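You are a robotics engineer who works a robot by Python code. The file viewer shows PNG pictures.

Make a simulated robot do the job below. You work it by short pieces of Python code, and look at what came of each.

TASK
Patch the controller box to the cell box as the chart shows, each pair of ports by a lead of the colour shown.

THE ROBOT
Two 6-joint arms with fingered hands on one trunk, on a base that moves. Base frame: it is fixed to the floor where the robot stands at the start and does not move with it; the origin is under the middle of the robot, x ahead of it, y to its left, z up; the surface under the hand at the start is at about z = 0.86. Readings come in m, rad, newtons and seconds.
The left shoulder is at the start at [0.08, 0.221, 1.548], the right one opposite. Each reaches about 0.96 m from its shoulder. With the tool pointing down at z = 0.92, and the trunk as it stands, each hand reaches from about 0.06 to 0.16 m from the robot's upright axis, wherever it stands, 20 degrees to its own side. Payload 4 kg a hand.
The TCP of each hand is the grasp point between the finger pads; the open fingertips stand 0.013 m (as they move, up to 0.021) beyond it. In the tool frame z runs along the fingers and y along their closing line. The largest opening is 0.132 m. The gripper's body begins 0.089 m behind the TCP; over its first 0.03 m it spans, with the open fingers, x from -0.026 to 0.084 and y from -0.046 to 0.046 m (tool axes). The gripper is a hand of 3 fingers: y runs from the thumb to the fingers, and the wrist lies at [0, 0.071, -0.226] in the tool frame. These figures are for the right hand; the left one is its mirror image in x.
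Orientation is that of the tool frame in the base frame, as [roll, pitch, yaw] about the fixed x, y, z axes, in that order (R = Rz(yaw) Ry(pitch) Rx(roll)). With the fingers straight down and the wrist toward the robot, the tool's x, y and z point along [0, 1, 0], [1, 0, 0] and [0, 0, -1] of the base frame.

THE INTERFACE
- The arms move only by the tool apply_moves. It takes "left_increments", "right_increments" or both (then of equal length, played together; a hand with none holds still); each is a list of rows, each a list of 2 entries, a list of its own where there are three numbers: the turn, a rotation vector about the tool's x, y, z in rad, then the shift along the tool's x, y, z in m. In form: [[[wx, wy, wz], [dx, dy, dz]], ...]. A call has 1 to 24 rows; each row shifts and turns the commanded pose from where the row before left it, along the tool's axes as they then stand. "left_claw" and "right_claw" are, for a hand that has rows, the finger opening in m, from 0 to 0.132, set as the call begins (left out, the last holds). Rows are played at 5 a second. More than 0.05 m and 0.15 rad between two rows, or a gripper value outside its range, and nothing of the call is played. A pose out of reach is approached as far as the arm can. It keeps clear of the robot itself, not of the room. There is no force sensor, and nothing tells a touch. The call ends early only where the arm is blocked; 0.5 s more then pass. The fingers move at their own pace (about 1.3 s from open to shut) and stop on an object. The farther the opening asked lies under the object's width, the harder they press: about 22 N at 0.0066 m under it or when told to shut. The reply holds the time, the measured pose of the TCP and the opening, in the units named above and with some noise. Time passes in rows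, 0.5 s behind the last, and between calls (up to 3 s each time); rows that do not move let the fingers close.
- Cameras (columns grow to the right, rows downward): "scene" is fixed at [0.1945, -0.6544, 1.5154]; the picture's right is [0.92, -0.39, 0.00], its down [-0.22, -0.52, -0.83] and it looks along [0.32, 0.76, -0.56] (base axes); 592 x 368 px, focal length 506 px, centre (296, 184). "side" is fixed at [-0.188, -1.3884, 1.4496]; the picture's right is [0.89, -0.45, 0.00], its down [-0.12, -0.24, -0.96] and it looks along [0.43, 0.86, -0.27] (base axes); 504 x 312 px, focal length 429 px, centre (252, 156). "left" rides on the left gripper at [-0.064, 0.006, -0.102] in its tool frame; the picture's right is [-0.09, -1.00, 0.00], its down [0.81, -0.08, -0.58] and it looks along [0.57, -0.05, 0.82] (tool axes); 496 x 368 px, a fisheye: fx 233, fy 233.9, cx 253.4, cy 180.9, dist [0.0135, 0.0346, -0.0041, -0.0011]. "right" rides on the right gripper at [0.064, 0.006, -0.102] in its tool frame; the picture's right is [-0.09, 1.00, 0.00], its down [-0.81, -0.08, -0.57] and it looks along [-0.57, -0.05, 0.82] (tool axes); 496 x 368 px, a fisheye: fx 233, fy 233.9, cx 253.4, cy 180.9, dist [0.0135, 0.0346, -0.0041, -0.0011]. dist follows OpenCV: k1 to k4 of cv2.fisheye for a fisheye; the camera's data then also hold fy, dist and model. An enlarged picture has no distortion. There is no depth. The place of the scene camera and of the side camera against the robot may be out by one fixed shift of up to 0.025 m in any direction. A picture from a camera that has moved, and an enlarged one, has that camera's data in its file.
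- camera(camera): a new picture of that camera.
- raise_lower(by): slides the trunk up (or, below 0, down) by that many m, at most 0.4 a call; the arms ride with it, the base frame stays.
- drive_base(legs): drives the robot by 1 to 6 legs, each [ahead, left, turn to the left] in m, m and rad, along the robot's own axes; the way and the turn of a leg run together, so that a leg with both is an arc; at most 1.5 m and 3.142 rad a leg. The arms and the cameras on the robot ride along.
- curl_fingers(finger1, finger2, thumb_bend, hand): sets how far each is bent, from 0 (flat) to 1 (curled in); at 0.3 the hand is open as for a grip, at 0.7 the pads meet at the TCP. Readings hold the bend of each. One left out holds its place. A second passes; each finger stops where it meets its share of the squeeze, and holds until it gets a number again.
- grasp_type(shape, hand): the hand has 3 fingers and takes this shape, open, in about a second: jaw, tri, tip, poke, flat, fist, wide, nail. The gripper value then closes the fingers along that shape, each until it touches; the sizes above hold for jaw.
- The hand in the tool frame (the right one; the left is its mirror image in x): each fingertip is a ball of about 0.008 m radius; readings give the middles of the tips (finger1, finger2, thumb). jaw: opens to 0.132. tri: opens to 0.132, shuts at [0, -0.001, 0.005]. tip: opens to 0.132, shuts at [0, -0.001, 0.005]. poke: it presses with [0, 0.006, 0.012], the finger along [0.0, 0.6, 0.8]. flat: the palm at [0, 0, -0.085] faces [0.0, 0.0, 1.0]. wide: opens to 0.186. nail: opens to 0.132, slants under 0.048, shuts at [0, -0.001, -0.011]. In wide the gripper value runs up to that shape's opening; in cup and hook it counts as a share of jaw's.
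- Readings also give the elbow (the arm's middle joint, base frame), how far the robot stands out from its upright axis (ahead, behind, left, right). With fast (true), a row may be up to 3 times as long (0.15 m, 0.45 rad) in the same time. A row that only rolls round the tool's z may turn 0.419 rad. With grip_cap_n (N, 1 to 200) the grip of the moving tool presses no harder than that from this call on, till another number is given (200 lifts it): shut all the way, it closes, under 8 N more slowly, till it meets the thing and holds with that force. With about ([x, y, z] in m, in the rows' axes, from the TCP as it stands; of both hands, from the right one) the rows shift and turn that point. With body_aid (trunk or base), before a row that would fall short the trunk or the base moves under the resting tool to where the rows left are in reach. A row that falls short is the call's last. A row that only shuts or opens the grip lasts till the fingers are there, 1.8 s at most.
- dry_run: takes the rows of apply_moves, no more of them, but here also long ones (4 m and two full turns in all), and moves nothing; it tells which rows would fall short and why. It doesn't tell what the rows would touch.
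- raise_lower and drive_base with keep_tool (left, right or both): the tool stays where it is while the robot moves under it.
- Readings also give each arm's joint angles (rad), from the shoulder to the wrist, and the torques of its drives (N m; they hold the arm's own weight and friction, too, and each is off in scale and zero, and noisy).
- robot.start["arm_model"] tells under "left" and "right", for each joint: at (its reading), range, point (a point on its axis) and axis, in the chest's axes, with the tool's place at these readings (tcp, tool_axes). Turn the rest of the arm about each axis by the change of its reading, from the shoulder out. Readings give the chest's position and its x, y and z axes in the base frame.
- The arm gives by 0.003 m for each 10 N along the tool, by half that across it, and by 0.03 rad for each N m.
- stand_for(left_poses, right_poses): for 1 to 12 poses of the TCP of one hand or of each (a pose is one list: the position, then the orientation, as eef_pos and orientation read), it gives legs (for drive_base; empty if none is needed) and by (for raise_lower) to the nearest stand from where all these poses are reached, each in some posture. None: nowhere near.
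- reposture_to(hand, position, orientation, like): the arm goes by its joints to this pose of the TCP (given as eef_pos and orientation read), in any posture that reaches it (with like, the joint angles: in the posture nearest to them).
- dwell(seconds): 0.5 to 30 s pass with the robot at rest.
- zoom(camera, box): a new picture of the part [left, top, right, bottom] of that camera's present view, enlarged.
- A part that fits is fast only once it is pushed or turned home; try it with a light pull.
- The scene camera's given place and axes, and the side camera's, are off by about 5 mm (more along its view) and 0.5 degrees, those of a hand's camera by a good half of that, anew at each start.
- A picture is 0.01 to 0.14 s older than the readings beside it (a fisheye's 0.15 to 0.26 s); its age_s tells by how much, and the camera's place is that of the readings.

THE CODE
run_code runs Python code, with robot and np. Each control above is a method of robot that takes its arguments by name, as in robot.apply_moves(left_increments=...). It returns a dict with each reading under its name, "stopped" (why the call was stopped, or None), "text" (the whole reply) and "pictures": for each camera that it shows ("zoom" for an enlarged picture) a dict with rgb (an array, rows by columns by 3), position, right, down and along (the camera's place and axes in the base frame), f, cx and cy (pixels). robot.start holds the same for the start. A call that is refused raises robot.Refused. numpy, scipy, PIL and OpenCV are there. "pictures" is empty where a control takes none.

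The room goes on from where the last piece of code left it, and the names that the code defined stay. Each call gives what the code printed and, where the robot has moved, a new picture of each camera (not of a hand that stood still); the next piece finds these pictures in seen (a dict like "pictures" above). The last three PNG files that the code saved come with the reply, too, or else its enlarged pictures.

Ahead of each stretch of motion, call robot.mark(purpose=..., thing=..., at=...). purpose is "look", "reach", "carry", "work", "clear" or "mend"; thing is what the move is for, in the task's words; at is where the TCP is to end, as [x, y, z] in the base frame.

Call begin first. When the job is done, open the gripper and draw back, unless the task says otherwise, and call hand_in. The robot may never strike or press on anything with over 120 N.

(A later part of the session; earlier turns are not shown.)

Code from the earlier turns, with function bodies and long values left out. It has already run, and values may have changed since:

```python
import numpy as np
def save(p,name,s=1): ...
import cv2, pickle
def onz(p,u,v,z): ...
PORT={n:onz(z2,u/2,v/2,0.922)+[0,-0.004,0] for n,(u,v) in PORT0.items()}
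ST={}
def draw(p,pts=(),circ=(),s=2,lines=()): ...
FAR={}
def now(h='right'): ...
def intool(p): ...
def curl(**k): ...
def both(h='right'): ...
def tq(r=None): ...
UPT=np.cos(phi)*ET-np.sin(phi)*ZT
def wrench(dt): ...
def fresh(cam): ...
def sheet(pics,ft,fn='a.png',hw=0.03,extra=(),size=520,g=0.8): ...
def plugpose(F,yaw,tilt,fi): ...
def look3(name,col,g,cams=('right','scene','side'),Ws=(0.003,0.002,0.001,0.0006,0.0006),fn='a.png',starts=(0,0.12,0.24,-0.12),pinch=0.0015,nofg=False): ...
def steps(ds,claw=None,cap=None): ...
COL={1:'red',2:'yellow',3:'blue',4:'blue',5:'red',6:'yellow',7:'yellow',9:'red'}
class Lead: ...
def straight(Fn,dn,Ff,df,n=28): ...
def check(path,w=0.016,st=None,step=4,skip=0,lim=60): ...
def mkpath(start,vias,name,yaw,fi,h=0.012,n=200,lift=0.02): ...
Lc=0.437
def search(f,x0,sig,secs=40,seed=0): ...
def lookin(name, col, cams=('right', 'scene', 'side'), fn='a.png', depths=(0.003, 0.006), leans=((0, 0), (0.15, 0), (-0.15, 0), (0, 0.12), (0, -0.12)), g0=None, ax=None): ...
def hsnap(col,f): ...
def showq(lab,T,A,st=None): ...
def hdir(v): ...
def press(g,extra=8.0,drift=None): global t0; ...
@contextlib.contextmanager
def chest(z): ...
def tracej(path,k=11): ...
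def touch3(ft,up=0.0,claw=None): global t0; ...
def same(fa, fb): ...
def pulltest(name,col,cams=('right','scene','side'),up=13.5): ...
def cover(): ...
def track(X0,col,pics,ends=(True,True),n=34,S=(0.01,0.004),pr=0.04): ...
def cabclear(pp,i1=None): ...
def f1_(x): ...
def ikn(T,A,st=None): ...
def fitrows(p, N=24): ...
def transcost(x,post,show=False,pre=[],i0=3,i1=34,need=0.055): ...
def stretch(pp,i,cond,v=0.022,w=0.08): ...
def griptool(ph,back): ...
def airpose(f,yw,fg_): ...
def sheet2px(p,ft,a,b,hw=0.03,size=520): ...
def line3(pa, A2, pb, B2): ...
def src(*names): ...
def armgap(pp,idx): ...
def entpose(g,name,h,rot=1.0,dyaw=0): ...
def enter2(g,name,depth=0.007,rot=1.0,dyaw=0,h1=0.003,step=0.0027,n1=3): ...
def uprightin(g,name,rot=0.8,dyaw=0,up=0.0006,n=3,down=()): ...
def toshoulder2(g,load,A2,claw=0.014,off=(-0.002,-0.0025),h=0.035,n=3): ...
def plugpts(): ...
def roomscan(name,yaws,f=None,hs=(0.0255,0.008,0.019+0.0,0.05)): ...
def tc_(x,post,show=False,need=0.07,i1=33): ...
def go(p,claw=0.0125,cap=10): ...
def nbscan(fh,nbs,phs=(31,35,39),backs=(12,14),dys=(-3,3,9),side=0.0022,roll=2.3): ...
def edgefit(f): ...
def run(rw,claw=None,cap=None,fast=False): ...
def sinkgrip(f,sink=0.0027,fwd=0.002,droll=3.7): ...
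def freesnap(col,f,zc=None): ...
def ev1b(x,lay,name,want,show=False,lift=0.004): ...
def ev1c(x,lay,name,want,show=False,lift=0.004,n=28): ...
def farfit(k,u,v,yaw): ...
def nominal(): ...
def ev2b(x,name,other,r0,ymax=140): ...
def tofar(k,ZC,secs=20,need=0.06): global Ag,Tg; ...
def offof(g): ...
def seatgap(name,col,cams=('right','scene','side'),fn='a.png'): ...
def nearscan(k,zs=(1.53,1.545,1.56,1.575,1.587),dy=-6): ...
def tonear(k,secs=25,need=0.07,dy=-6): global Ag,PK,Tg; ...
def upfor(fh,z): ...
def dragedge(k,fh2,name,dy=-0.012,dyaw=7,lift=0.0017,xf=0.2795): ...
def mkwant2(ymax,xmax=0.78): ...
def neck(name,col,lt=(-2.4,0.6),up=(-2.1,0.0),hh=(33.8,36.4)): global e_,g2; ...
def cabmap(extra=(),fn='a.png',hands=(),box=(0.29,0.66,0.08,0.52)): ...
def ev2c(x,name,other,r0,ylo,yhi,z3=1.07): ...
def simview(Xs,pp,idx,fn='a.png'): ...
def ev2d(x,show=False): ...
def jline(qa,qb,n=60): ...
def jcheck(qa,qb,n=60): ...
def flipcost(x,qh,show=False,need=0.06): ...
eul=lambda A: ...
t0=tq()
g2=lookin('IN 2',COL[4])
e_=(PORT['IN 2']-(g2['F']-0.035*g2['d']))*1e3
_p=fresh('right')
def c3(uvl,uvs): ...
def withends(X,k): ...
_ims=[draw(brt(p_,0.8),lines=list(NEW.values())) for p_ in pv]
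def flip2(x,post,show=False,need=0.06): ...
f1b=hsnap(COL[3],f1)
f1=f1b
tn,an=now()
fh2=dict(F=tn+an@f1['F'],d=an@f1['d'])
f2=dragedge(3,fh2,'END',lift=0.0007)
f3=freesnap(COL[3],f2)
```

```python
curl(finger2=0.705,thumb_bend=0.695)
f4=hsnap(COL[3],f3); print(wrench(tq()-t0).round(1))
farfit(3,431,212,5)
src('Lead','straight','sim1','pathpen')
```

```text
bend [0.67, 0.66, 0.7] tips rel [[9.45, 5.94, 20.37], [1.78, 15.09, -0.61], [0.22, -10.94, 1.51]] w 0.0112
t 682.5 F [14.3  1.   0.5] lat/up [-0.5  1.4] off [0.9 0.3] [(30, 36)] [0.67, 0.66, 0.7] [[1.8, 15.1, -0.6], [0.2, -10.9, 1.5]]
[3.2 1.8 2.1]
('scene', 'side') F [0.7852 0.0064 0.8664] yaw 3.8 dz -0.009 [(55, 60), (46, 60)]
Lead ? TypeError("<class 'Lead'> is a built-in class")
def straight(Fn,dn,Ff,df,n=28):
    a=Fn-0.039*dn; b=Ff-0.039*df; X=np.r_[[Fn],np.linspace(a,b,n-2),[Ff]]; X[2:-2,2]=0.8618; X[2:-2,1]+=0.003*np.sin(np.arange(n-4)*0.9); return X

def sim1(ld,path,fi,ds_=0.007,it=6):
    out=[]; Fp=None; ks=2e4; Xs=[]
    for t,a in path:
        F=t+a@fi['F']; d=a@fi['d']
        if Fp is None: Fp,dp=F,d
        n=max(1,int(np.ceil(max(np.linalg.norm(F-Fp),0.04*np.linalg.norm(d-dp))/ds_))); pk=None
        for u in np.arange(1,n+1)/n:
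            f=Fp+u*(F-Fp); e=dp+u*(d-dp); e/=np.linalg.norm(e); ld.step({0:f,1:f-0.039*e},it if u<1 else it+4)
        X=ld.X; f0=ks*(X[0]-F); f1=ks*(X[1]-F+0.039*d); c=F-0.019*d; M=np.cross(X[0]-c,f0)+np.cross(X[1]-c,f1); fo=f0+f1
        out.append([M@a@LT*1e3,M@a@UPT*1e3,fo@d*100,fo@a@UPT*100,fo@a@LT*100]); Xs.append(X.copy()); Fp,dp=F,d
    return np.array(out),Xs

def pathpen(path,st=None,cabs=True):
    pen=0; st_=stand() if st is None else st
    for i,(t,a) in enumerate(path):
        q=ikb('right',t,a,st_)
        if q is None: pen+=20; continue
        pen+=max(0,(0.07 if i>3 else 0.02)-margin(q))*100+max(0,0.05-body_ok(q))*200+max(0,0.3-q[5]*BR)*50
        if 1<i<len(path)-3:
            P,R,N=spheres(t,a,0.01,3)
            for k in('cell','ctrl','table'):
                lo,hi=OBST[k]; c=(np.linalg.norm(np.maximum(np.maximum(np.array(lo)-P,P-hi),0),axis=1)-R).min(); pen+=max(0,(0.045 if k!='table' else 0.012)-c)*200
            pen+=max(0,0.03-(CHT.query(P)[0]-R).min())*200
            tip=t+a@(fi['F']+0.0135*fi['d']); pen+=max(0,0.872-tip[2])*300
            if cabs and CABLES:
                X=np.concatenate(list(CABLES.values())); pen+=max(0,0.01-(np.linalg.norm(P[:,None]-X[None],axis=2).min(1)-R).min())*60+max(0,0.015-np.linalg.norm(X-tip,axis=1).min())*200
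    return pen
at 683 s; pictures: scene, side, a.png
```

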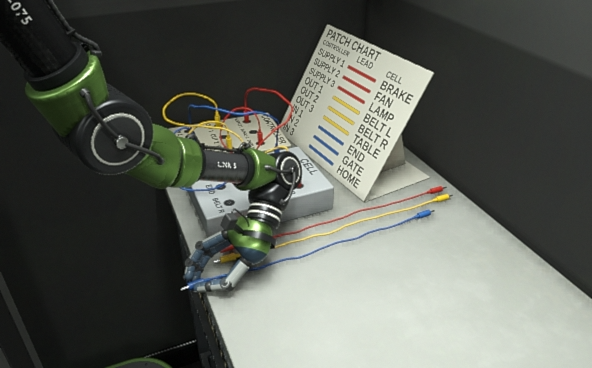

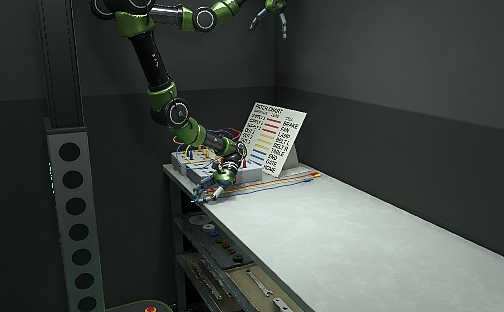

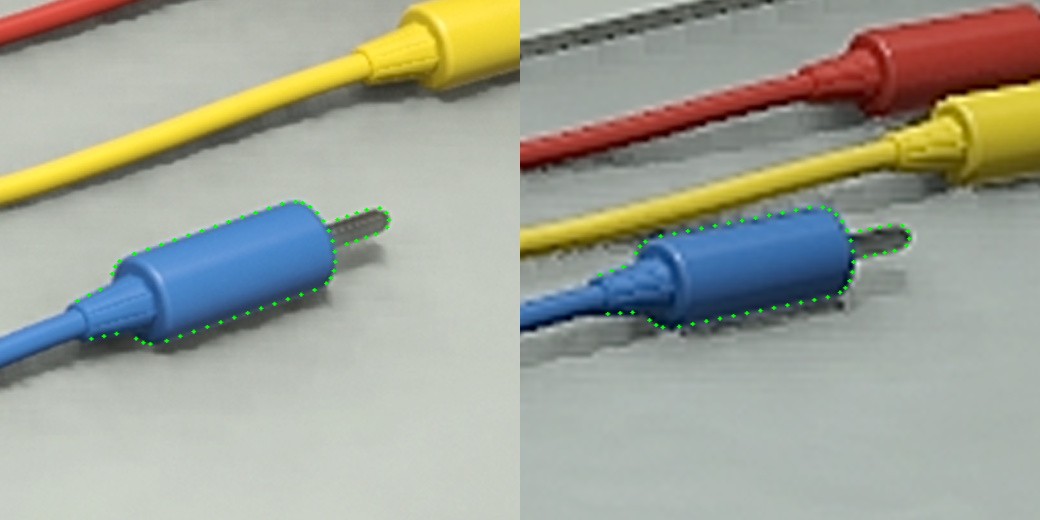

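```python
fi=dict(F=f4['F'],d=f4['d']); start=both()
print('END'); roomscan('END',range(-20,80,10),fi)
print('IN 1')
for z in (1.43,1.48):
    with chest(z): print(z); roomscan('IN 1',(0,20,40,60,140,150,160,170,180,190),fi)
cabmap(hands=[plugpose(PORT['END']+[0,0,0.01],10,0,fi)],box=(0.22,0.62,0.05,0.52))
```

```text
END
-20 m-0.06 {'8': (0, 'T0')}
-10 m0.07 {'8': (-2, 'T0')}
0 m0.21 {'8': (-4, 'T0')}
10 m0.37 {'8': (-6, 'T0')}
20 m0.54 {'8': (-8, 'T0')}
30 m0.64 {'8': (-8, 'T0')}
40 m0.61 {'8': (-6, 'T0')}
50 m0.59 {'8': (-4, 'T0')}
60 m0.59 {'8': (-2, 'B0')}
70 m0.54 {'8': (-2, 'B0')}
IN 1
1.43
0 m-0.04 {'6': (9, 'A1'), '4': (7, 'T2'), 'plug': (13, 'T1')}
20 m0.20 {'6': (4, 'B1'), '4': (9, 'T2')}
40 m0.46 {'6': (-7, 'B1')}
60 m0.71 {'8': (0, 'cam'), '7': (11, 'cam'), '6': (-10, 'A2'), '4': (2, 'cam')}
140 m0.22 {'6': (-6, 'T1'), '4': (-1, 'A2'), 'plug': (7, 'A1')}
150 m0.38 {'6': (-3, 'T1'), '5': (10, 'cam'), '4': (6, 'A2'), 'plug': (8, 'A1')}
160 m0.54 {'6': (0, 'T1'), '5': (9, 'cam'), '4': (14, 'A1'), 'plug': (12, 'A1')}
170 m0.47 {'6': (2, 'T1')}
180 m0.23 {'6': (3, 'T1')}
190 m-9.00 {'6': (4, 'T1'), 'plug': (11, 'B2')}
1.48
0 m0.05 {'6': (9, 'A1'), '4': (7, 'T2'), 'plug': (13, 'T1')}
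20 m0.27 {'6': (4, 'B1'), '4': (9, 'T2')}
40 m0.54 {'6': (-7, 'B1')}
60 m0.74 {'8': (0, 'cam'), '7': (11, 'cam'), '6': (-10, 'A2'), '4': (2, 'cam')}
140 m0.32 {'6': (-6, 'T1'), '4': (-1, 'A2'), 'plug': (7, 'A1')}
150 m0.49 {'6': (-3, 'T1'), '5': (10, 'cam'), '4': (6, 'A2'), 'plug': (8, 'A1')}
160 m0.46 {'6': (0, 'T1'), '5': (9, 'cam'), '4': (14, 'A1'), 'plug': (12, 'A1')}
170 m0.21 {'6': (2, 'T1')}
180 m-9.00 {'6': (3, 'T1')}
190 m-9.00 {'6': (4, 'T1'), 'plug': (11, 'B2')}
at 683 s; pictures: a.png
```

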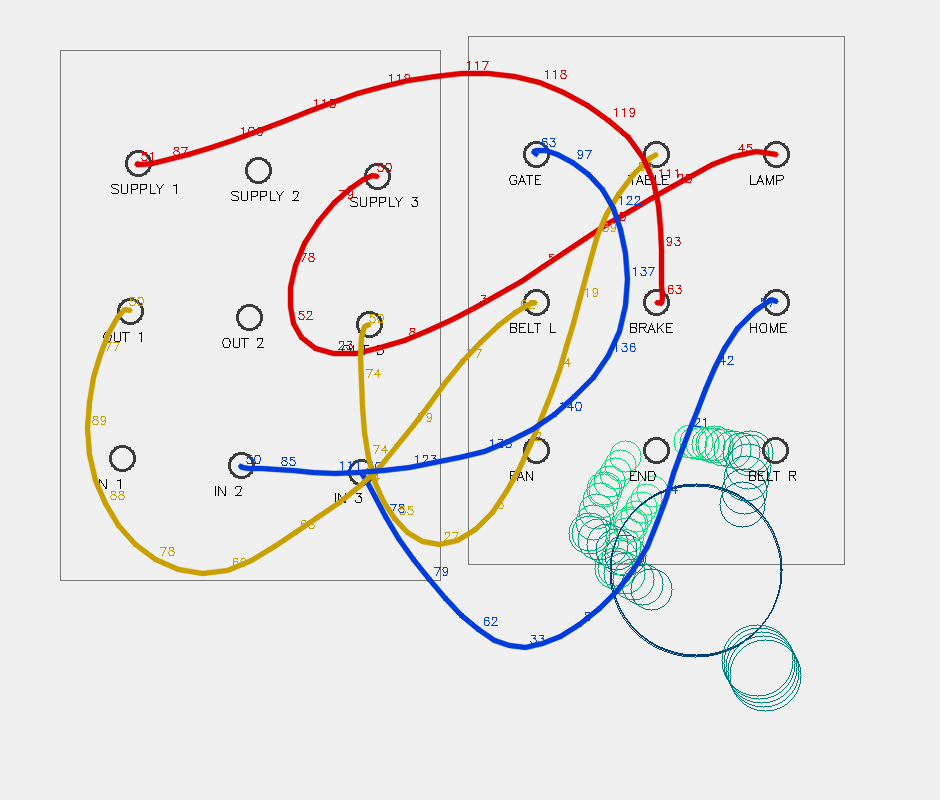

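```python
Fw,dw=start[0]+start[1]@fi['F'],start[1]@fi['d']
lay=Lead(straight(Fw,dw,FAR[3]['F'],FAR[3]['d']),Lg=0.11,wp=0.3,mu=0.5,L=Lc)
want=mkwant2(-0.045)
P_=PORT['END']
x0=np.r_[0.255,-0.305,0.89,0,80,3, 0.33,-0.14,0.895,-1,56,-39, 0.39,0.0,0.985,8,45,-27, 0.39,0.17,1.03,15,40,-42, 5]
_=ev1c(x0,lay,'END',want,show=True)
sg_=np.r_[np.tile([0.012,0.015,0.008,6,6,8],4),1.5]
f_=lambda x:ev1c(x,lay,'END',want)+max(0,x[-1]-10)+max(0,0-x[-1])
x1=search(f_,x0,sg_,secs=100); Xs=ev1c(x1,lay,'END',want,show=True)
```

```text
cost 45.8 pen 0.2 land 11.9 rows 26 far [ 0.696 -0.034  0.866] yaw -15
 Mp [ 7 11 12 13 14 15 17 19 16 14 12 10  8  5  3  3  4  6  7  6  6  8 10 12 14 16 16 12  7] 
 My [  0   7   9  11  13  15  16  17   2  -7 -12 -14 -16 -18 -20 -22 -24 -26 -29 -30 -31 -32 -33 -34 -33 -33 -32 -30 -28] 
 ax [  39  -21  -17  -16  -15  -13  -10   -6   27   35   37   37   37   37   37   37   38   40   42   45   46   49   52   56   60   62   63   61 -110]
[[  0.255  -0.305   0.89    0.     80.      3.   ]
 [  0.33   -0.14    0.895  -1.     56.    -39.   ]
 [  0.39    0.      0.985   8.     45.    -27.   ]
 [  0.39    0.17    1.03   15.     40.    -42.   ]] 5.0
evals 376 cost 32.5
cost 32.5 pen 0.0 land 0.0 rows 26 far [ 0.692 -0.057  0.866] yaw -42
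 Mp [ 7 10 12 13 14 15 16 16 13 10  7  7  9 12 15 15 12  9  7 11 14 16 16 19 25 26 25 21 19] 
 My [  0   8  12  15  18  20  22   4  -9 -15 -18 -19 -20 -22 -23 -26 -28 -29 -28 -26 -24 -22 -22 -20 -17 -19 -20 -16  -9] 
 ax [  39  -20  -17  -15  -12   -9   -4   25   35   38   39   40   41   43   46   48   47   46   45   45   46   49   52   54   57   60   61   58 -114]
[[  0.251  -0.275   0.891 -16.018  80.862 -10.744]
 [  0.323  -0.155   0.886  -9.523  58.959 -26.952]
 [  0.398   0.01    0.988  -5.972  32.369 -12.004]
 [  0.419   0.186   1.03   26.703  51.506 -13.145]] 1.0
at 683 s; pictures: none, as the robot has not moved
```

```python
f_=lambda x:ev1c(x,lay,'END',want)+max(0,x[-1]-10)+max(0,4-x[-1])
x1=search(f_,x1,sg_*0.7,secs=90,seed=2); Xs=ev1c(x1,lay,'END',want,show=True)
pp=mkpath(start,x1[:-1].reshape(-1,6),'END',x1[-1],fi,lift=0.004); print(check(pp)); tracej(pp,9); print(cabclear(pp)[::10].round(0))
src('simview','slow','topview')
```

```text
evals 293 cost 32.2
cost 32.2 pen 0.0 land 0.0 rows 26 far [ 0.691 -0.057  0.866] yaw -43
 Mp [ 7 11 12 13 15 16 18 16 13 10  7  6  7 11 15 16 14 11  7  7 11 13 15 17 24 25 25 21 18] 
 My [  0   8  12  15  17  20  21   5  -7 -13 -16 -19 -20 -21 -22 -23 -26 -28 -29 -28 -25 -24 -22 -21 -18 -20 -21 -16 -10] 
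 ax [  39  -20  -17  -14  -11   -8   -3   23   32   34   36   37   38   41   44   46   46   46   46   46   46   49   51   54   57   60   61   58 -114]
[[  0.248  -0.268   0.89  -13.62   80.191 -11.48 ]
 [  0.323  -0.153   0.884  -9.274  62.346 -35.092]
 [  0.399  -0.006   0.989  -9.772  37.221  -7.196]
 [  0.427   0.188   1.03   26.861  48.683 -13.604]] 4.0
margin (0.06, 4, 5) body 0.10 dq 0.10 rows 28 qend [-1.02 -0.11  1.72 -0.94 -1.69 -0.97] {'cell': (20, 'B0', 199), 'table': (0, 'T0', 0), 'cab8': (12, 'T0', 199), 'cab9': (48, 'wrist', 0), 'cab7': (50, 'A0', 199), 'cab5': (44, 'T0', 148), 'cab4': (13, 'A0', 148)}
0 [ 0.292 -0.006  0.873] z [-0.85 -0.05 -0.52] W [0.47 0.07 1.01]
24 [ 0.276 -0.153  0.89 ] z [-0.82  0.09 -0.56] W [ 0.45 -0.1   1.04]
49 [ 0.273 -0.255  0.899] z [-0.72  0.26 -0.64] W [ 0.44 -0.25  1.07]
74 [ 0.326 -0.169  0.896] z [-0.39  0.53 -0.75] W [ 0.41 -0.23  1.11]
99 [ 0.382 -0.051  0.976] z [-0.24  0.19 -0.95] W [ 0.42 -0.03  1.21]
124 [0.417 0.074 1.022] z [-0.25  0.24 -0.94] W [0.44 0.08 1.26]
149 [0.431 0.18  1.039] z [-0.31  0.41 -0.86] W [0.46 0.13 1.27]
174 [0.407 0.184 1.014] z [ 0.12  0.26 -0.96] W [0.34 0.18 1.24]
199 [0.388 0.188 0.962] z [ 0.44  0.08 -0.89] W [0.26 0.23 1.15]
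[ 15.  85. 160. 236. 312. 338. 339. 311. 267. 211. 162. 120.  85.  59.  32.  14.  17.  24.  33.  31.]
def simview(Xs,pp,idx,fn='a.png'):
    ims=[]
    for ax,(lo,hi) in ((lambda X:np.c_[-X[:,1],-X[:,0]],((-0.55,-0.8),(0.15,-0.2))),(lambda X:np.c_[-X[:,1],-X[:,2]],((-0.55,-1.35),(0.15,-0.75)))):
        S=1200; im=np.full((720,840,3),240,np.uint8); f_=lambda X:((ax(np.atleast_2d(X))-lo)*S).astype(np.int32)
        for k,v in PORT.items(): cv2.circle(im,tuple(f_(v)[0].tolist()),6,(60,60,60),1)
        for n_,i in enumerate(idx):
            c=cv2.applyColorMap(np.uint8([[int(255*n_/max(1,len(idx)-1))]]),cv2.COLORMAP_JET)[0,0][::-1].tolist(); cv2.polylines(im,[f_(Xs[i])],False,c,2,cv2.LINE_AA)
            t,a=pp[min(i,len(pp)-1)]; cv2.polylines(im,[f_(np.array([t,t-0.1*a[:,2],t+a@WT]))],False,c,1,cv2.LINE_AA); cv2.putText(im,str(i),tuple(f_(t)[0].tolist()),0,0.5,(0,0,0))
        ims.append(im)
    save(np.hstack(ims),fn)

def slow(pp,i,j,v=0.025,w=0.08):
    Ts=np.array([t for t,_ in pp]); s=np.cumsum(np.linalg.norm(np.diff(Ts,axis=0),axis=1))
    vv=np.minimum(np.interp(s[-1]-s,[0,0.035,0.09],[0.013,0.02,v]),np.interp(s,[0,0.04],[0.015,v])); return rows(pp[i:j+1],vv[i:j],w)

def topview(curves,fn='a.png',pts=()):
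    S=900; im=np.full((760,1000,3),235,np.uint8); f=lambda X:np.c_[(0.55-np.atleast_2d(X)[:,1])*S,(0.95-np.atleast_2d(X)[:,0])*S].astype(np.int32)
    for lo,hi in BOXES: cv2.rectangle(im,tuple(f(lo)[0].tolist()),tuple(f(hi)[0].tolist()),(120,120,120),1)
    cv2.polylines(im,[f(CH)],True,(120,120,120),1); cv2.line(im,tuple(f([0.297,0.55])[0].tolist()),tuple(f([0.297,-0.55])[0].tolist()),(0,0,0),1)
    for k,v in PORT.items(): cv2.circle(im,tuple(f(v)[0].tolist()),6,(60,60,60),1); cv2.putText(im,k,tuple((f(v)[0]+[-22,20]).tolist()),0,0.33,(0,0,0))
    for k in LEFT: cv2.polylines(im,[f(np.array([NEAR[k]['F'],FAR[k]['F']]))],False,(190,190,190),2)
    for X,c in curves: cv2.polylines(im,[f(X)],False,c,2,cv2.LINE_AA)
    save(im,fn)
at 683 s; pictures: none, as the robot has not moved
```

```python
robot.mark(purpose='carry',thing='blue lead: near plug to END',at=pp[-1][0].tolist())
j=stretch(pp,0,lambda T:np.arange(len(T))>=88,v=0.028,w=0.09)
f5=hsnap(COL[3],f4); same(f4,f5)
```

```text
at 88 [0.3571, -0.1051, 0.9399] 21 rows
t 687.3 F [14.5  1.6  0.3] lat/up [0.4 5.6] off [-0.2  1.1] [(24, 31)] [0.67, 0.67, 0.7] [[1.4, 13.7, -1.3], [0.2, -10.9, 1.5]]
moved in view: face [0.5 0.1] tail [-0.5  0.6]
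at 687 s; pictures: scene, right, side, 2971_zoom.png
```

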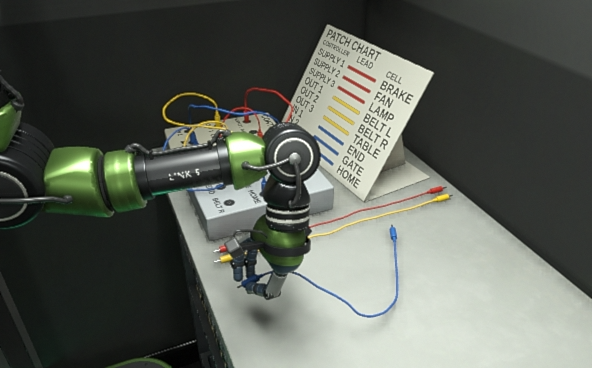

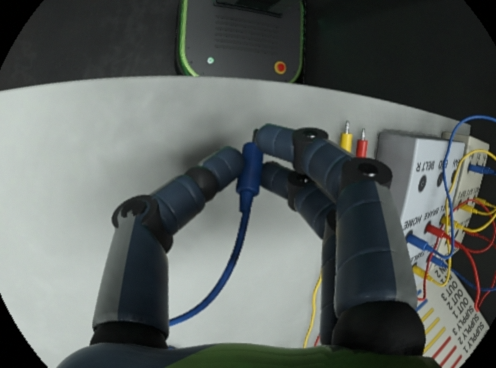

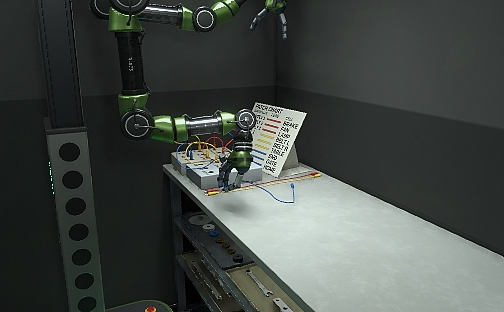

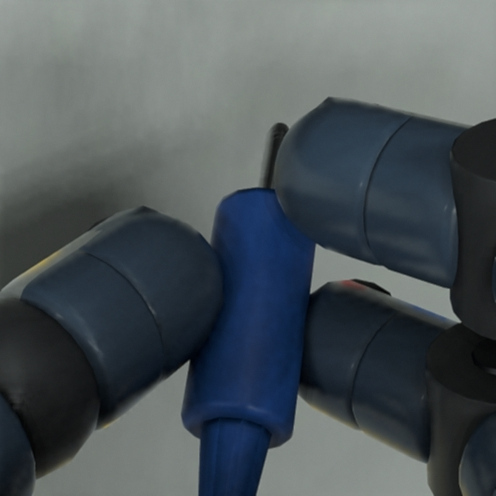

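```python
_p=fresh('scene'); _ims=draw(_p['rgb'],lines=[Xs[12],Xs[16],Xs[20],Xs[-1]]); save(cv2.resize(_ims,None,fx=2.5,fy=2.5,interpolation=cv2.INTER_CUBIC),'a.png')
print(onz(_p,393,227,0.866),Xs[12][-1])
```

```text
Traceback (most recent call last):
  File "code509", line 1, in <module>
    _p=fresh('scene'); _ims=draw(_p['rgb'],lines=[Xs[12],Xs[16],Xs[20],Xs[-1]]); save(cv2.resize(_ims,None,fx=2.5,fy=2.5,interpolation=cv2.INTER_CUBIC),'a.png')
                            ~~~~^^^^^^^^^^^^^^^^^^^^^^^^^^^^^^^^^^^^^^^^^^^^^^^
  File "code20", line 15, in draw
    im=cv2.resize(p['rgb'],None,fx=s,fy=s,interpolation=cv2.INTER_CUBIC)
                  ~^^^^^^^
IndexError: only integers, slices (`:`), ellipsis (`...`), numpy.newaxis (`None`) and integer or boolean arrays are valid indices
at 687 s; pictures: none, as the robot has not moved
```

```python
save(draw(_p,lines=[Xs[12],Xs[16],Xs[20],Xs[-1]]),'a.png')
print(onz(_p,393,227,0.866),Xs[12][-1])
```

```text
[ 0.6898 -0.0048  0.866 ] [ 0.6896 -0.0077  0.8656]
at 687 s; pictures: a.png
```

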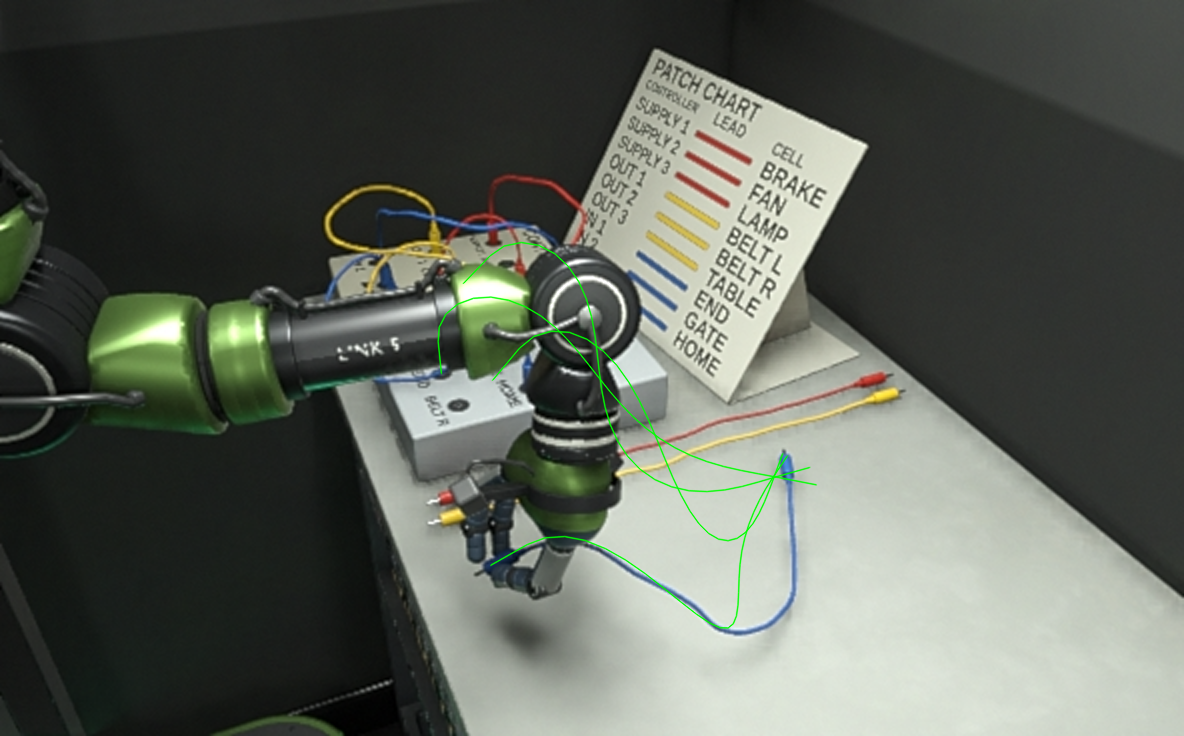

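```python
j=stretch(pp,j,lambda T:np.arange(len(T))>=199,v=0.026,w=0.08)
f6=hsnap(COL[3],f5); same(f5,f6)
if j==199: g=look3('END',COL[3],f6)
```

```text
at 184 [0.399, 0.1863, 1.0022] 24 rows
t 692.8 F [14.2  1.4  0.6] lat/up [0.5 5.4] off [0.1 0.8] [(27, 30)] [0.67, 0.67, 0.7] [[1.4, 13.7, -1.3], [0.2, -10.9, 1.5]]
moved in view: face [-0.2  0. ] tail [-0.3  0.1]
at 693 s; pictures: scene, right, side, 2977_zoom.png
```

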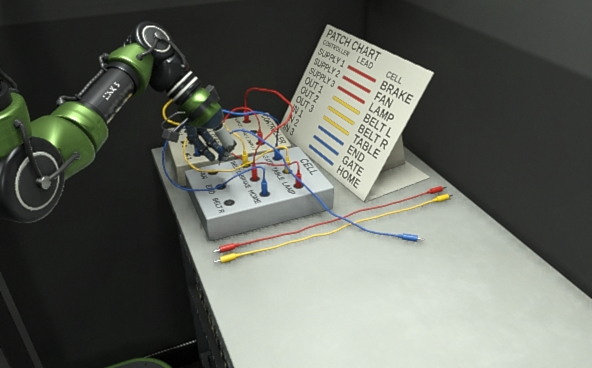

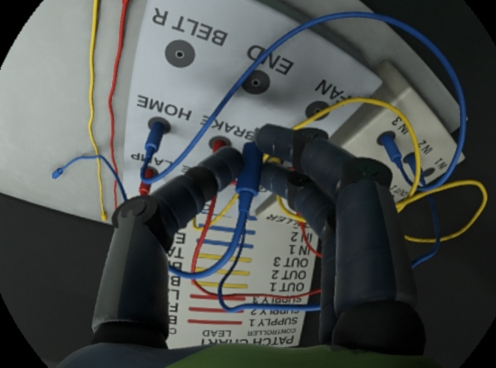

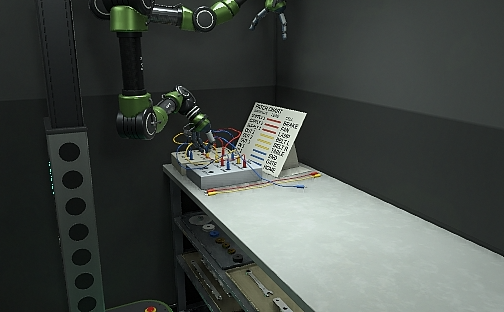

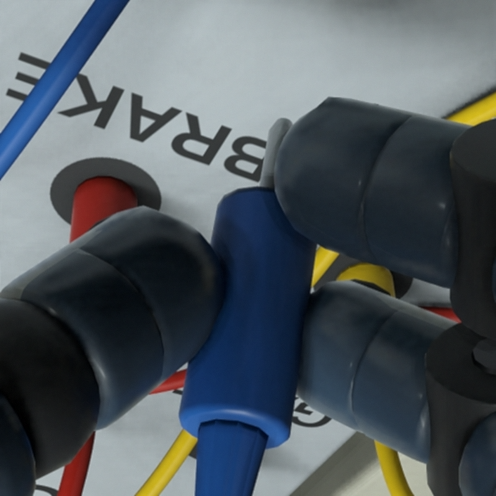

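```python
j=stretch(pp,j,lambda T:np.arange(len(T))>=199,v=0.026,w=0.08)
f6=hsnap(COL[3],f6)
g=look3('END',COL[3],f6)
```

```text
at 199 [0.388, 0.1875, 0.9603] 6 rows
t 694.7 F [14.2  1.3  0.8] lat/up [0.3 5.7] off [0.1 0.6] [(28, 30)] [0.67, 0.67, 0.7] [[1.4, 13.7, -1.3], [0.2, -10.9, 1.5]]
right 3 discs [-1.2 -0.3 -0.4  2.5  0.5  1.7] rms 0.11
scores [np.float32(54.0), np.float32(54.1), np.float32(54.1), np.float32(54.0)]
END tip-port [-3.66 -0.65 10.89] lean deg [-6.1  0. ] [(20, 27), (14, 19), (27, 39)] sd [0.06 0.04 0.06] | in hand [13.92  1.12  1.85] [0.2 6.9] pinch over face 13.2 off [ 0.3 -0.1] hand-read [-0.4 -0.7 -0.1]
at 695 s; pictures: scene, right, side, a.png
```

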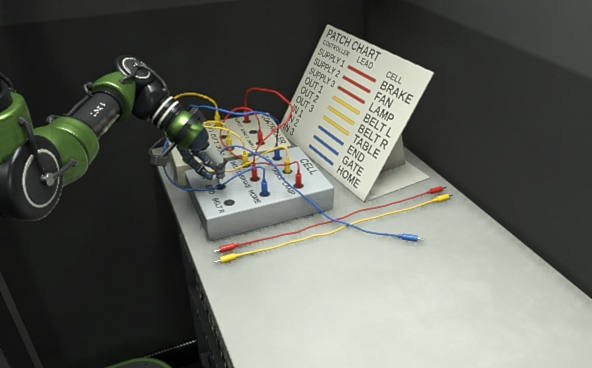

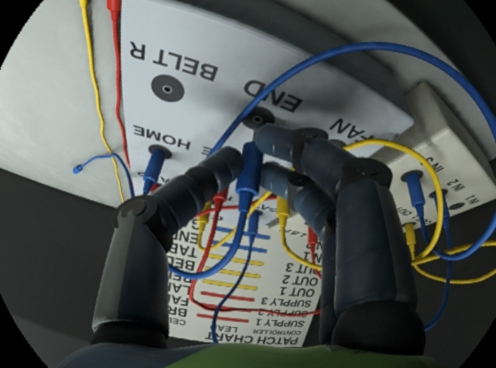

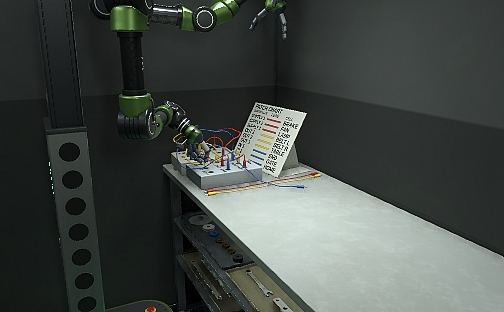

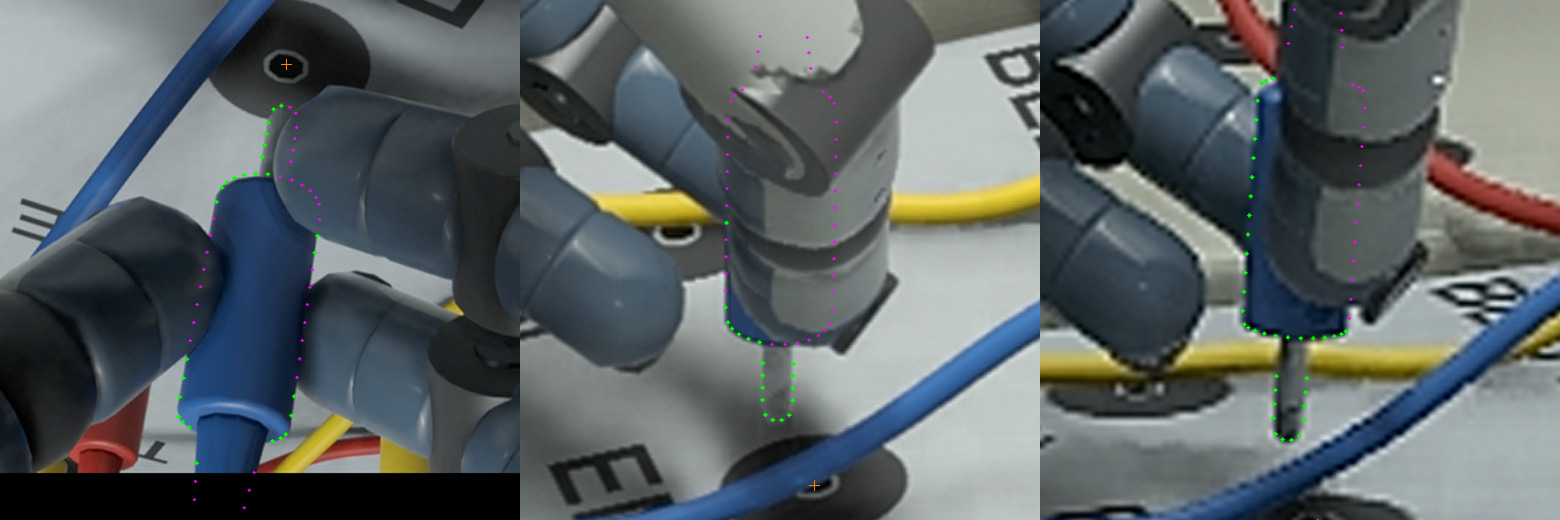

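```python
showq('entry',*entpose(g,'END',-0.007,1.0))
robot.mark(purpose='work',thing='blue lead plug into END',at=entpose(g,'END',-0.007,1.0)[0].tolist())
t0=tq(); enter2(g,'END',depth=0.0075,rot=1.0); w_=wrench(tq()-t0); print(w_.round(1))
g1=lookin('END',COL[3])
```

```text
entry                  F [-1.06 -0.12  1.62  2.13  1.65  2.32] m0.36 b0.10  N [-1.06 -0.12  1.62 -1.01 -1.65 -0.82] m0.36 b0.10
[0.1 0.1 2.5]
right 2 discs [-1.  -1.4 -0.5  0.7 -0.1  0.1] rms 0.01
END gap 7.8 lean [-0.8 -0.2] [(20, 31), (4, 5), (19, 22)] score 43 pinch over face 12.1 off [ 0.6 -0.9] tips [[1.4, 13.7, -1.3], [0.2, -10.9, 1.5]] [0.67, 0.67, 0.7]
at 697 s; pictures: scene, right, side, a.png
```

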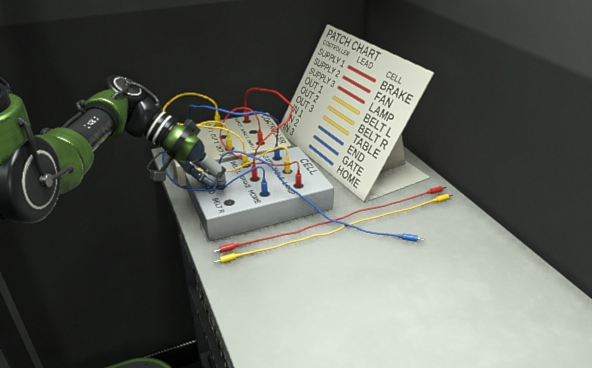

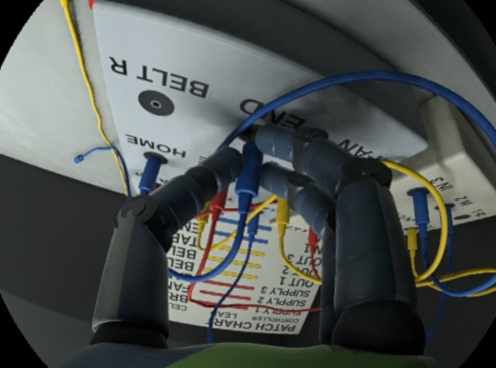

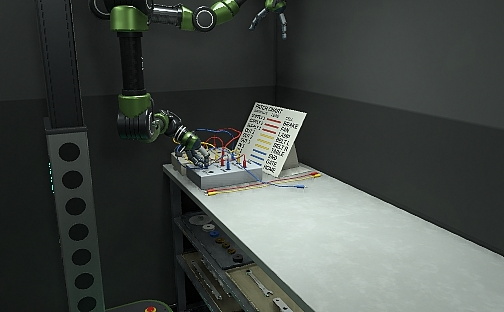

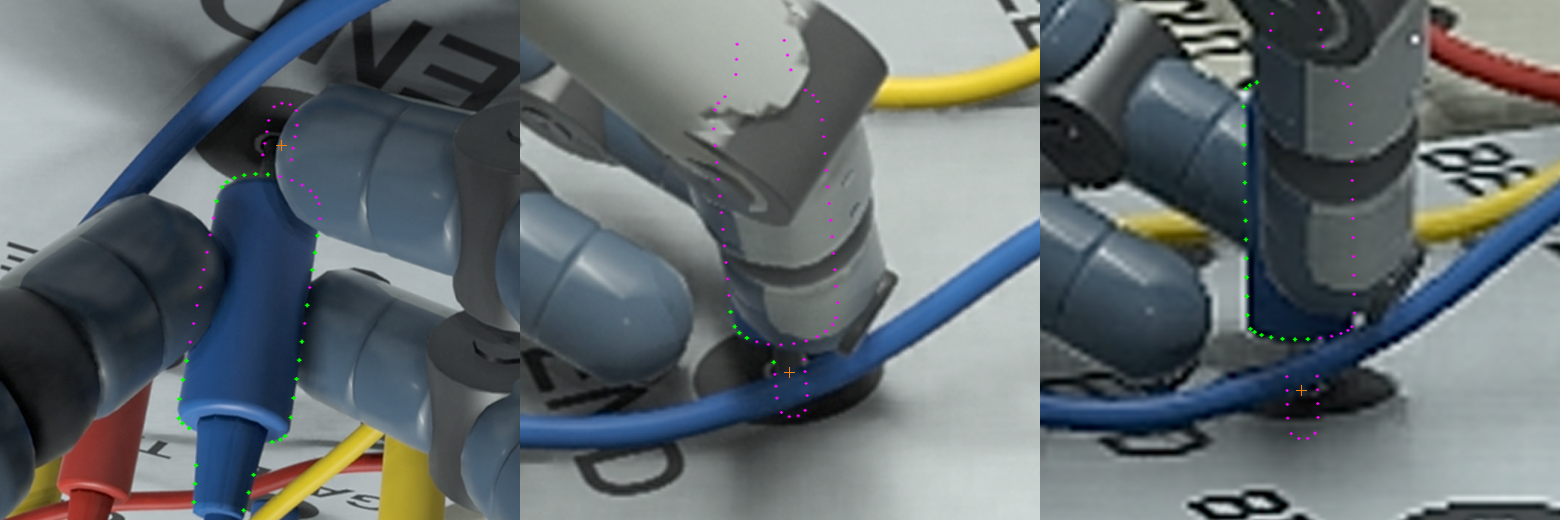

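```python
steps([(0,0,-2.0)]); w_=wrench(tq()-t0); print(w_.round(1))
g1=lookin('END',COL[3])
```

```text
[-0.5  1.9  4.7]
right 2 discs [-0.1 -1.2  1.1  1.  -0.3  0.6] rms 0.03
END gap 5.4 lean [-3.5 -2. ] [(17, 27), (4, 6), (13, 22)] score 47 pinch over face 12.2 off [-1.8 -0.6] tips [[0.2, 12.1, -1.7], [1.5, -14.3, 0.1]] [0.67, 0.69, 0.68]
at 697 s; pictures: scene, side, a.png
```

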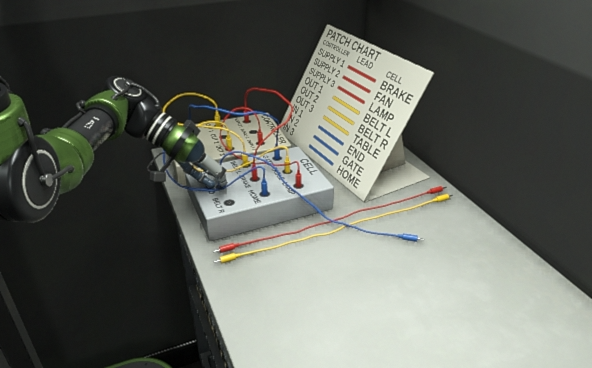

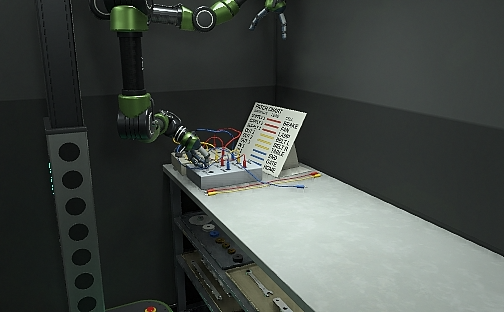

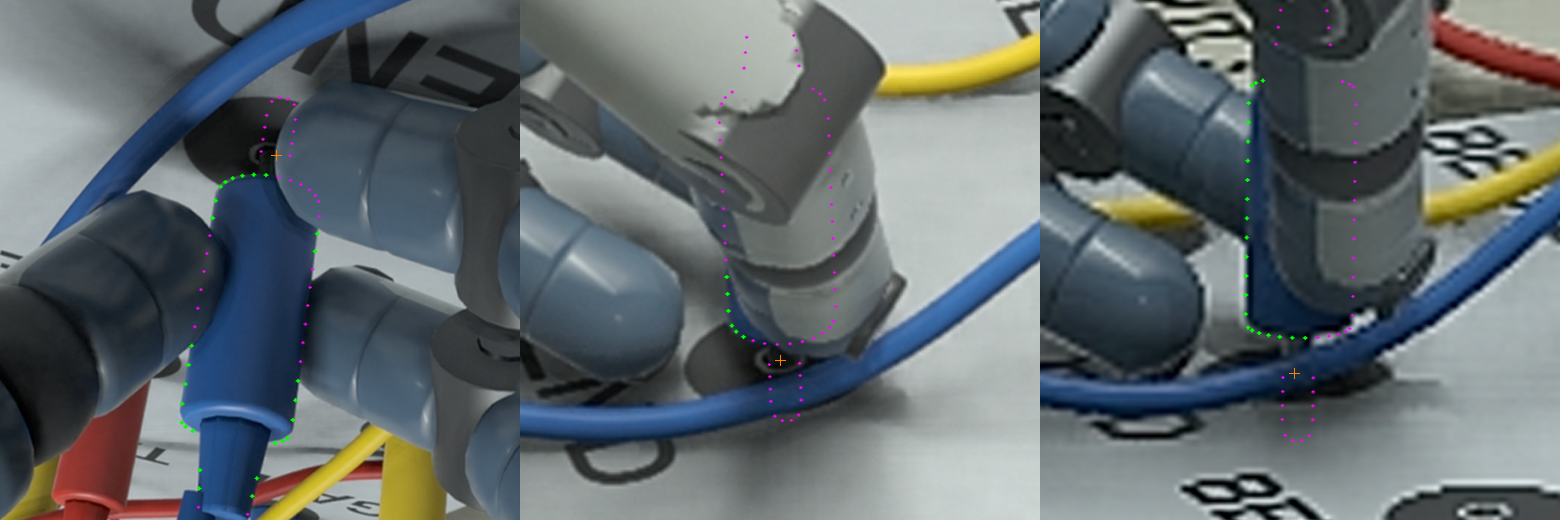

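```python
_g=dict(g1); _d=np.array([-0.035,0.0,-1]); _g['d']=_d/np.linalg.norm(_d); _g['F']=PORT['END']-0.0058*_g['d']
toshoulder2(_g,4.0,nominal(),off=(-0.0015,-0.0015),h=0.0355)
ok_=neck('END',COL[3],up=(-1.9,0.3))
```

```text
shift [ 1.4 -1.3 25.6]
right 4 discs [ 1.2 -2.7  0.4 -0.2 -0.7  3.4] rms 0.14
END gap 6.0 lean [-1.5  1.1] [(31, 35), (12, 30), (24, 36)] score 94 pinch over face 35.9 off [-1.  -0.4] tips [[0.0, 16.0, 1.1], [-1.1, -16.1, -0.7]] [0.66, 0.66, 0.66]
bend [0.66, 0.69, 0.73] tips rel [[11.23, 6.7, 20.01], [0.11, 11.63, -1.69], [-0.28, -8.13, 3.32]] w 0.0098
right 5 discs [ 0.7 -1.7 -0.3  2.3  0.3  3. ] rms 0.12
END gap 6.2 lean [-2.1  1.7] [(20, 23), (11, 24), (20, 33)] score 67 pinch over face 35.9 off [0.9 0.4] tips [[0.1, 11.6, -1.7], [-0.3, -8.1, 3.3]] [0.66, 0.69, 0.73]
closed; to axis [-1.7  1.3] LT 1.4 UPT 1.6
at 700 s; pictures: scene, right, side, a.png
```

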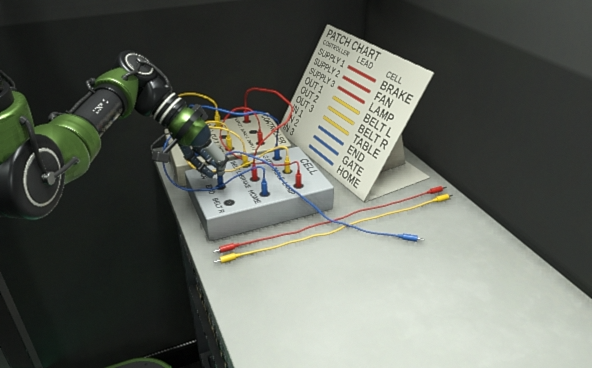

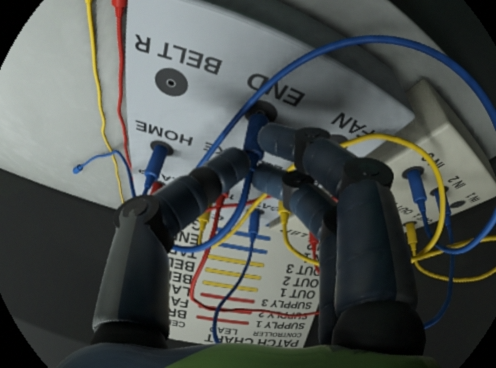

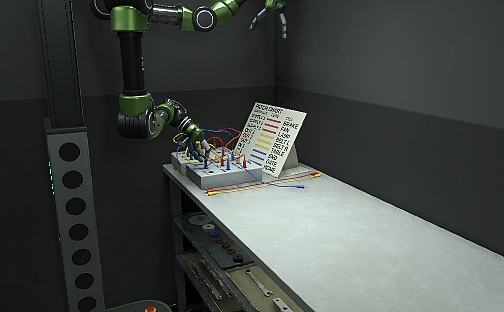

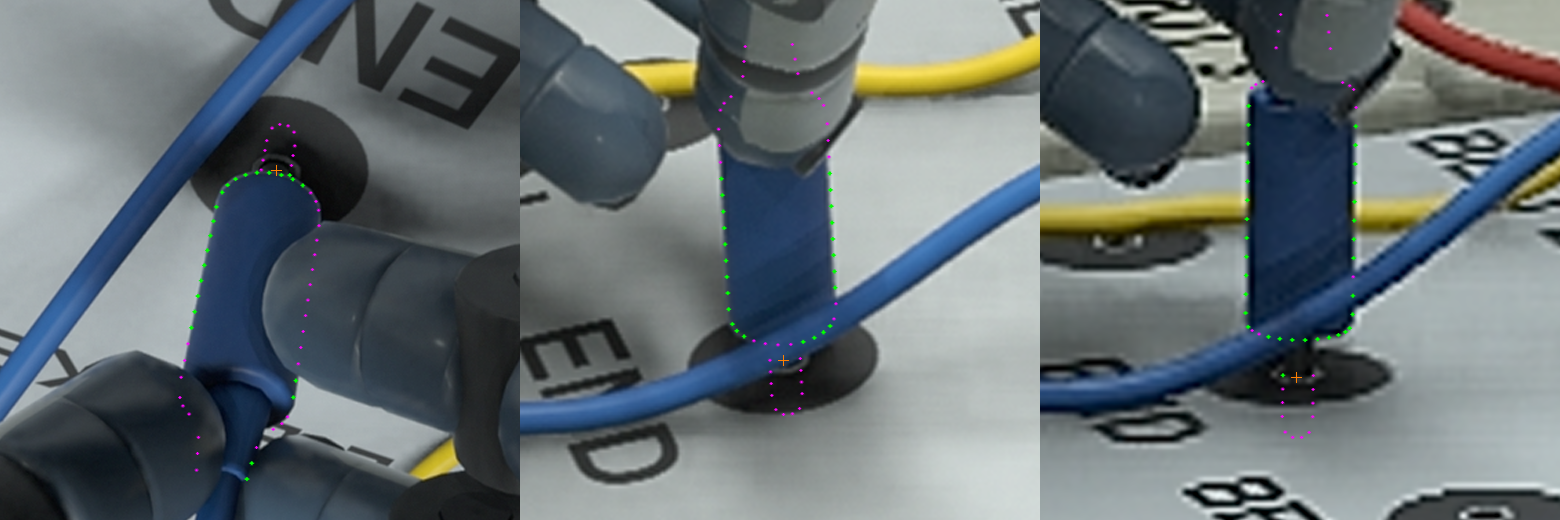

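```python
_e=e_.copy(); _e[2]=0
press(g2,extra=8.8,drift=_e+0.3*hdir(UPT))
sg=seatgap('END',COL[3])
```

```text
drift [-2.   1.3  0. ] force [ 0.3 -1.2 10.8] [0.66, 0.69, 0.7] [[0.1, 11.6, -1.7], [0.6, -8.9, 2.3]]
right 3 discs [ 1.  -0.5  0.   3.   1.3  1.7] rms 0.14
END gap 0.2 lean [-0.5  0.4] [(9, 24), (13, 24), (28, 29)]
at 702 s; pictures: scene, right, side, a.png
```

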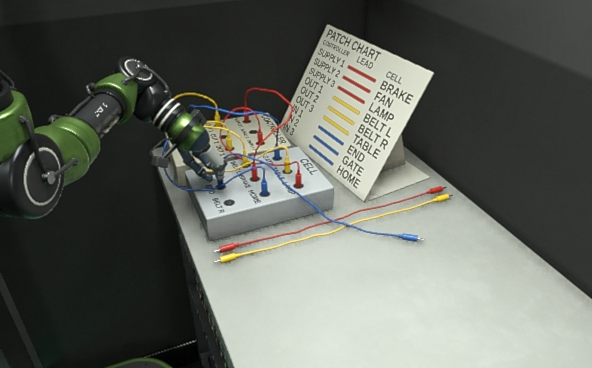

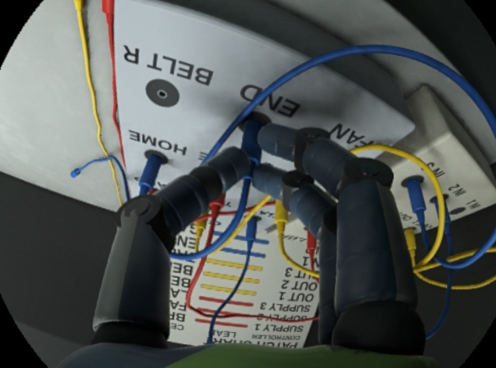

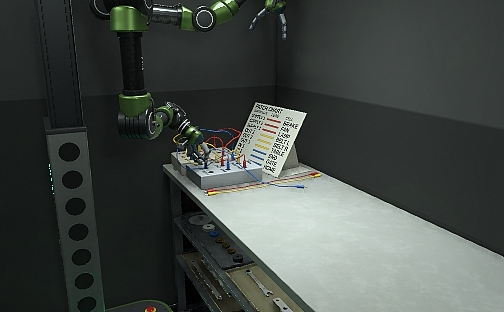

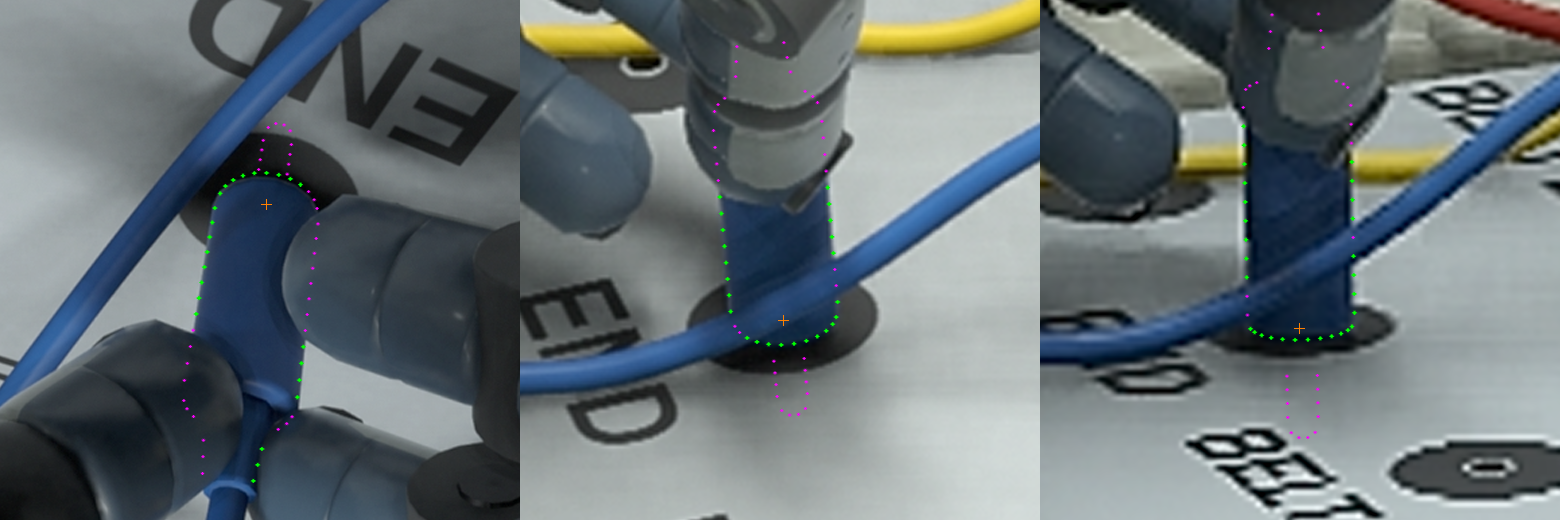

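```python
sg=pulltest('END',COL[3])
```

```text
pull [ 0.3 -0.4 -0.9] [0.66, 0.69, 0.7] [[0.6, 11.9, -1.0], [0.3, -6.6, 3.5]]
right 3 discs [-0.2 -1.6 -0.   2.5  0.3  2.3] rms 0.1
END gap -0.1 lean [-1.4 -0.8] [(25, 29), (26, 31), (28, 39)]
at 703 s; pictures: scene, right, side, a.png
```

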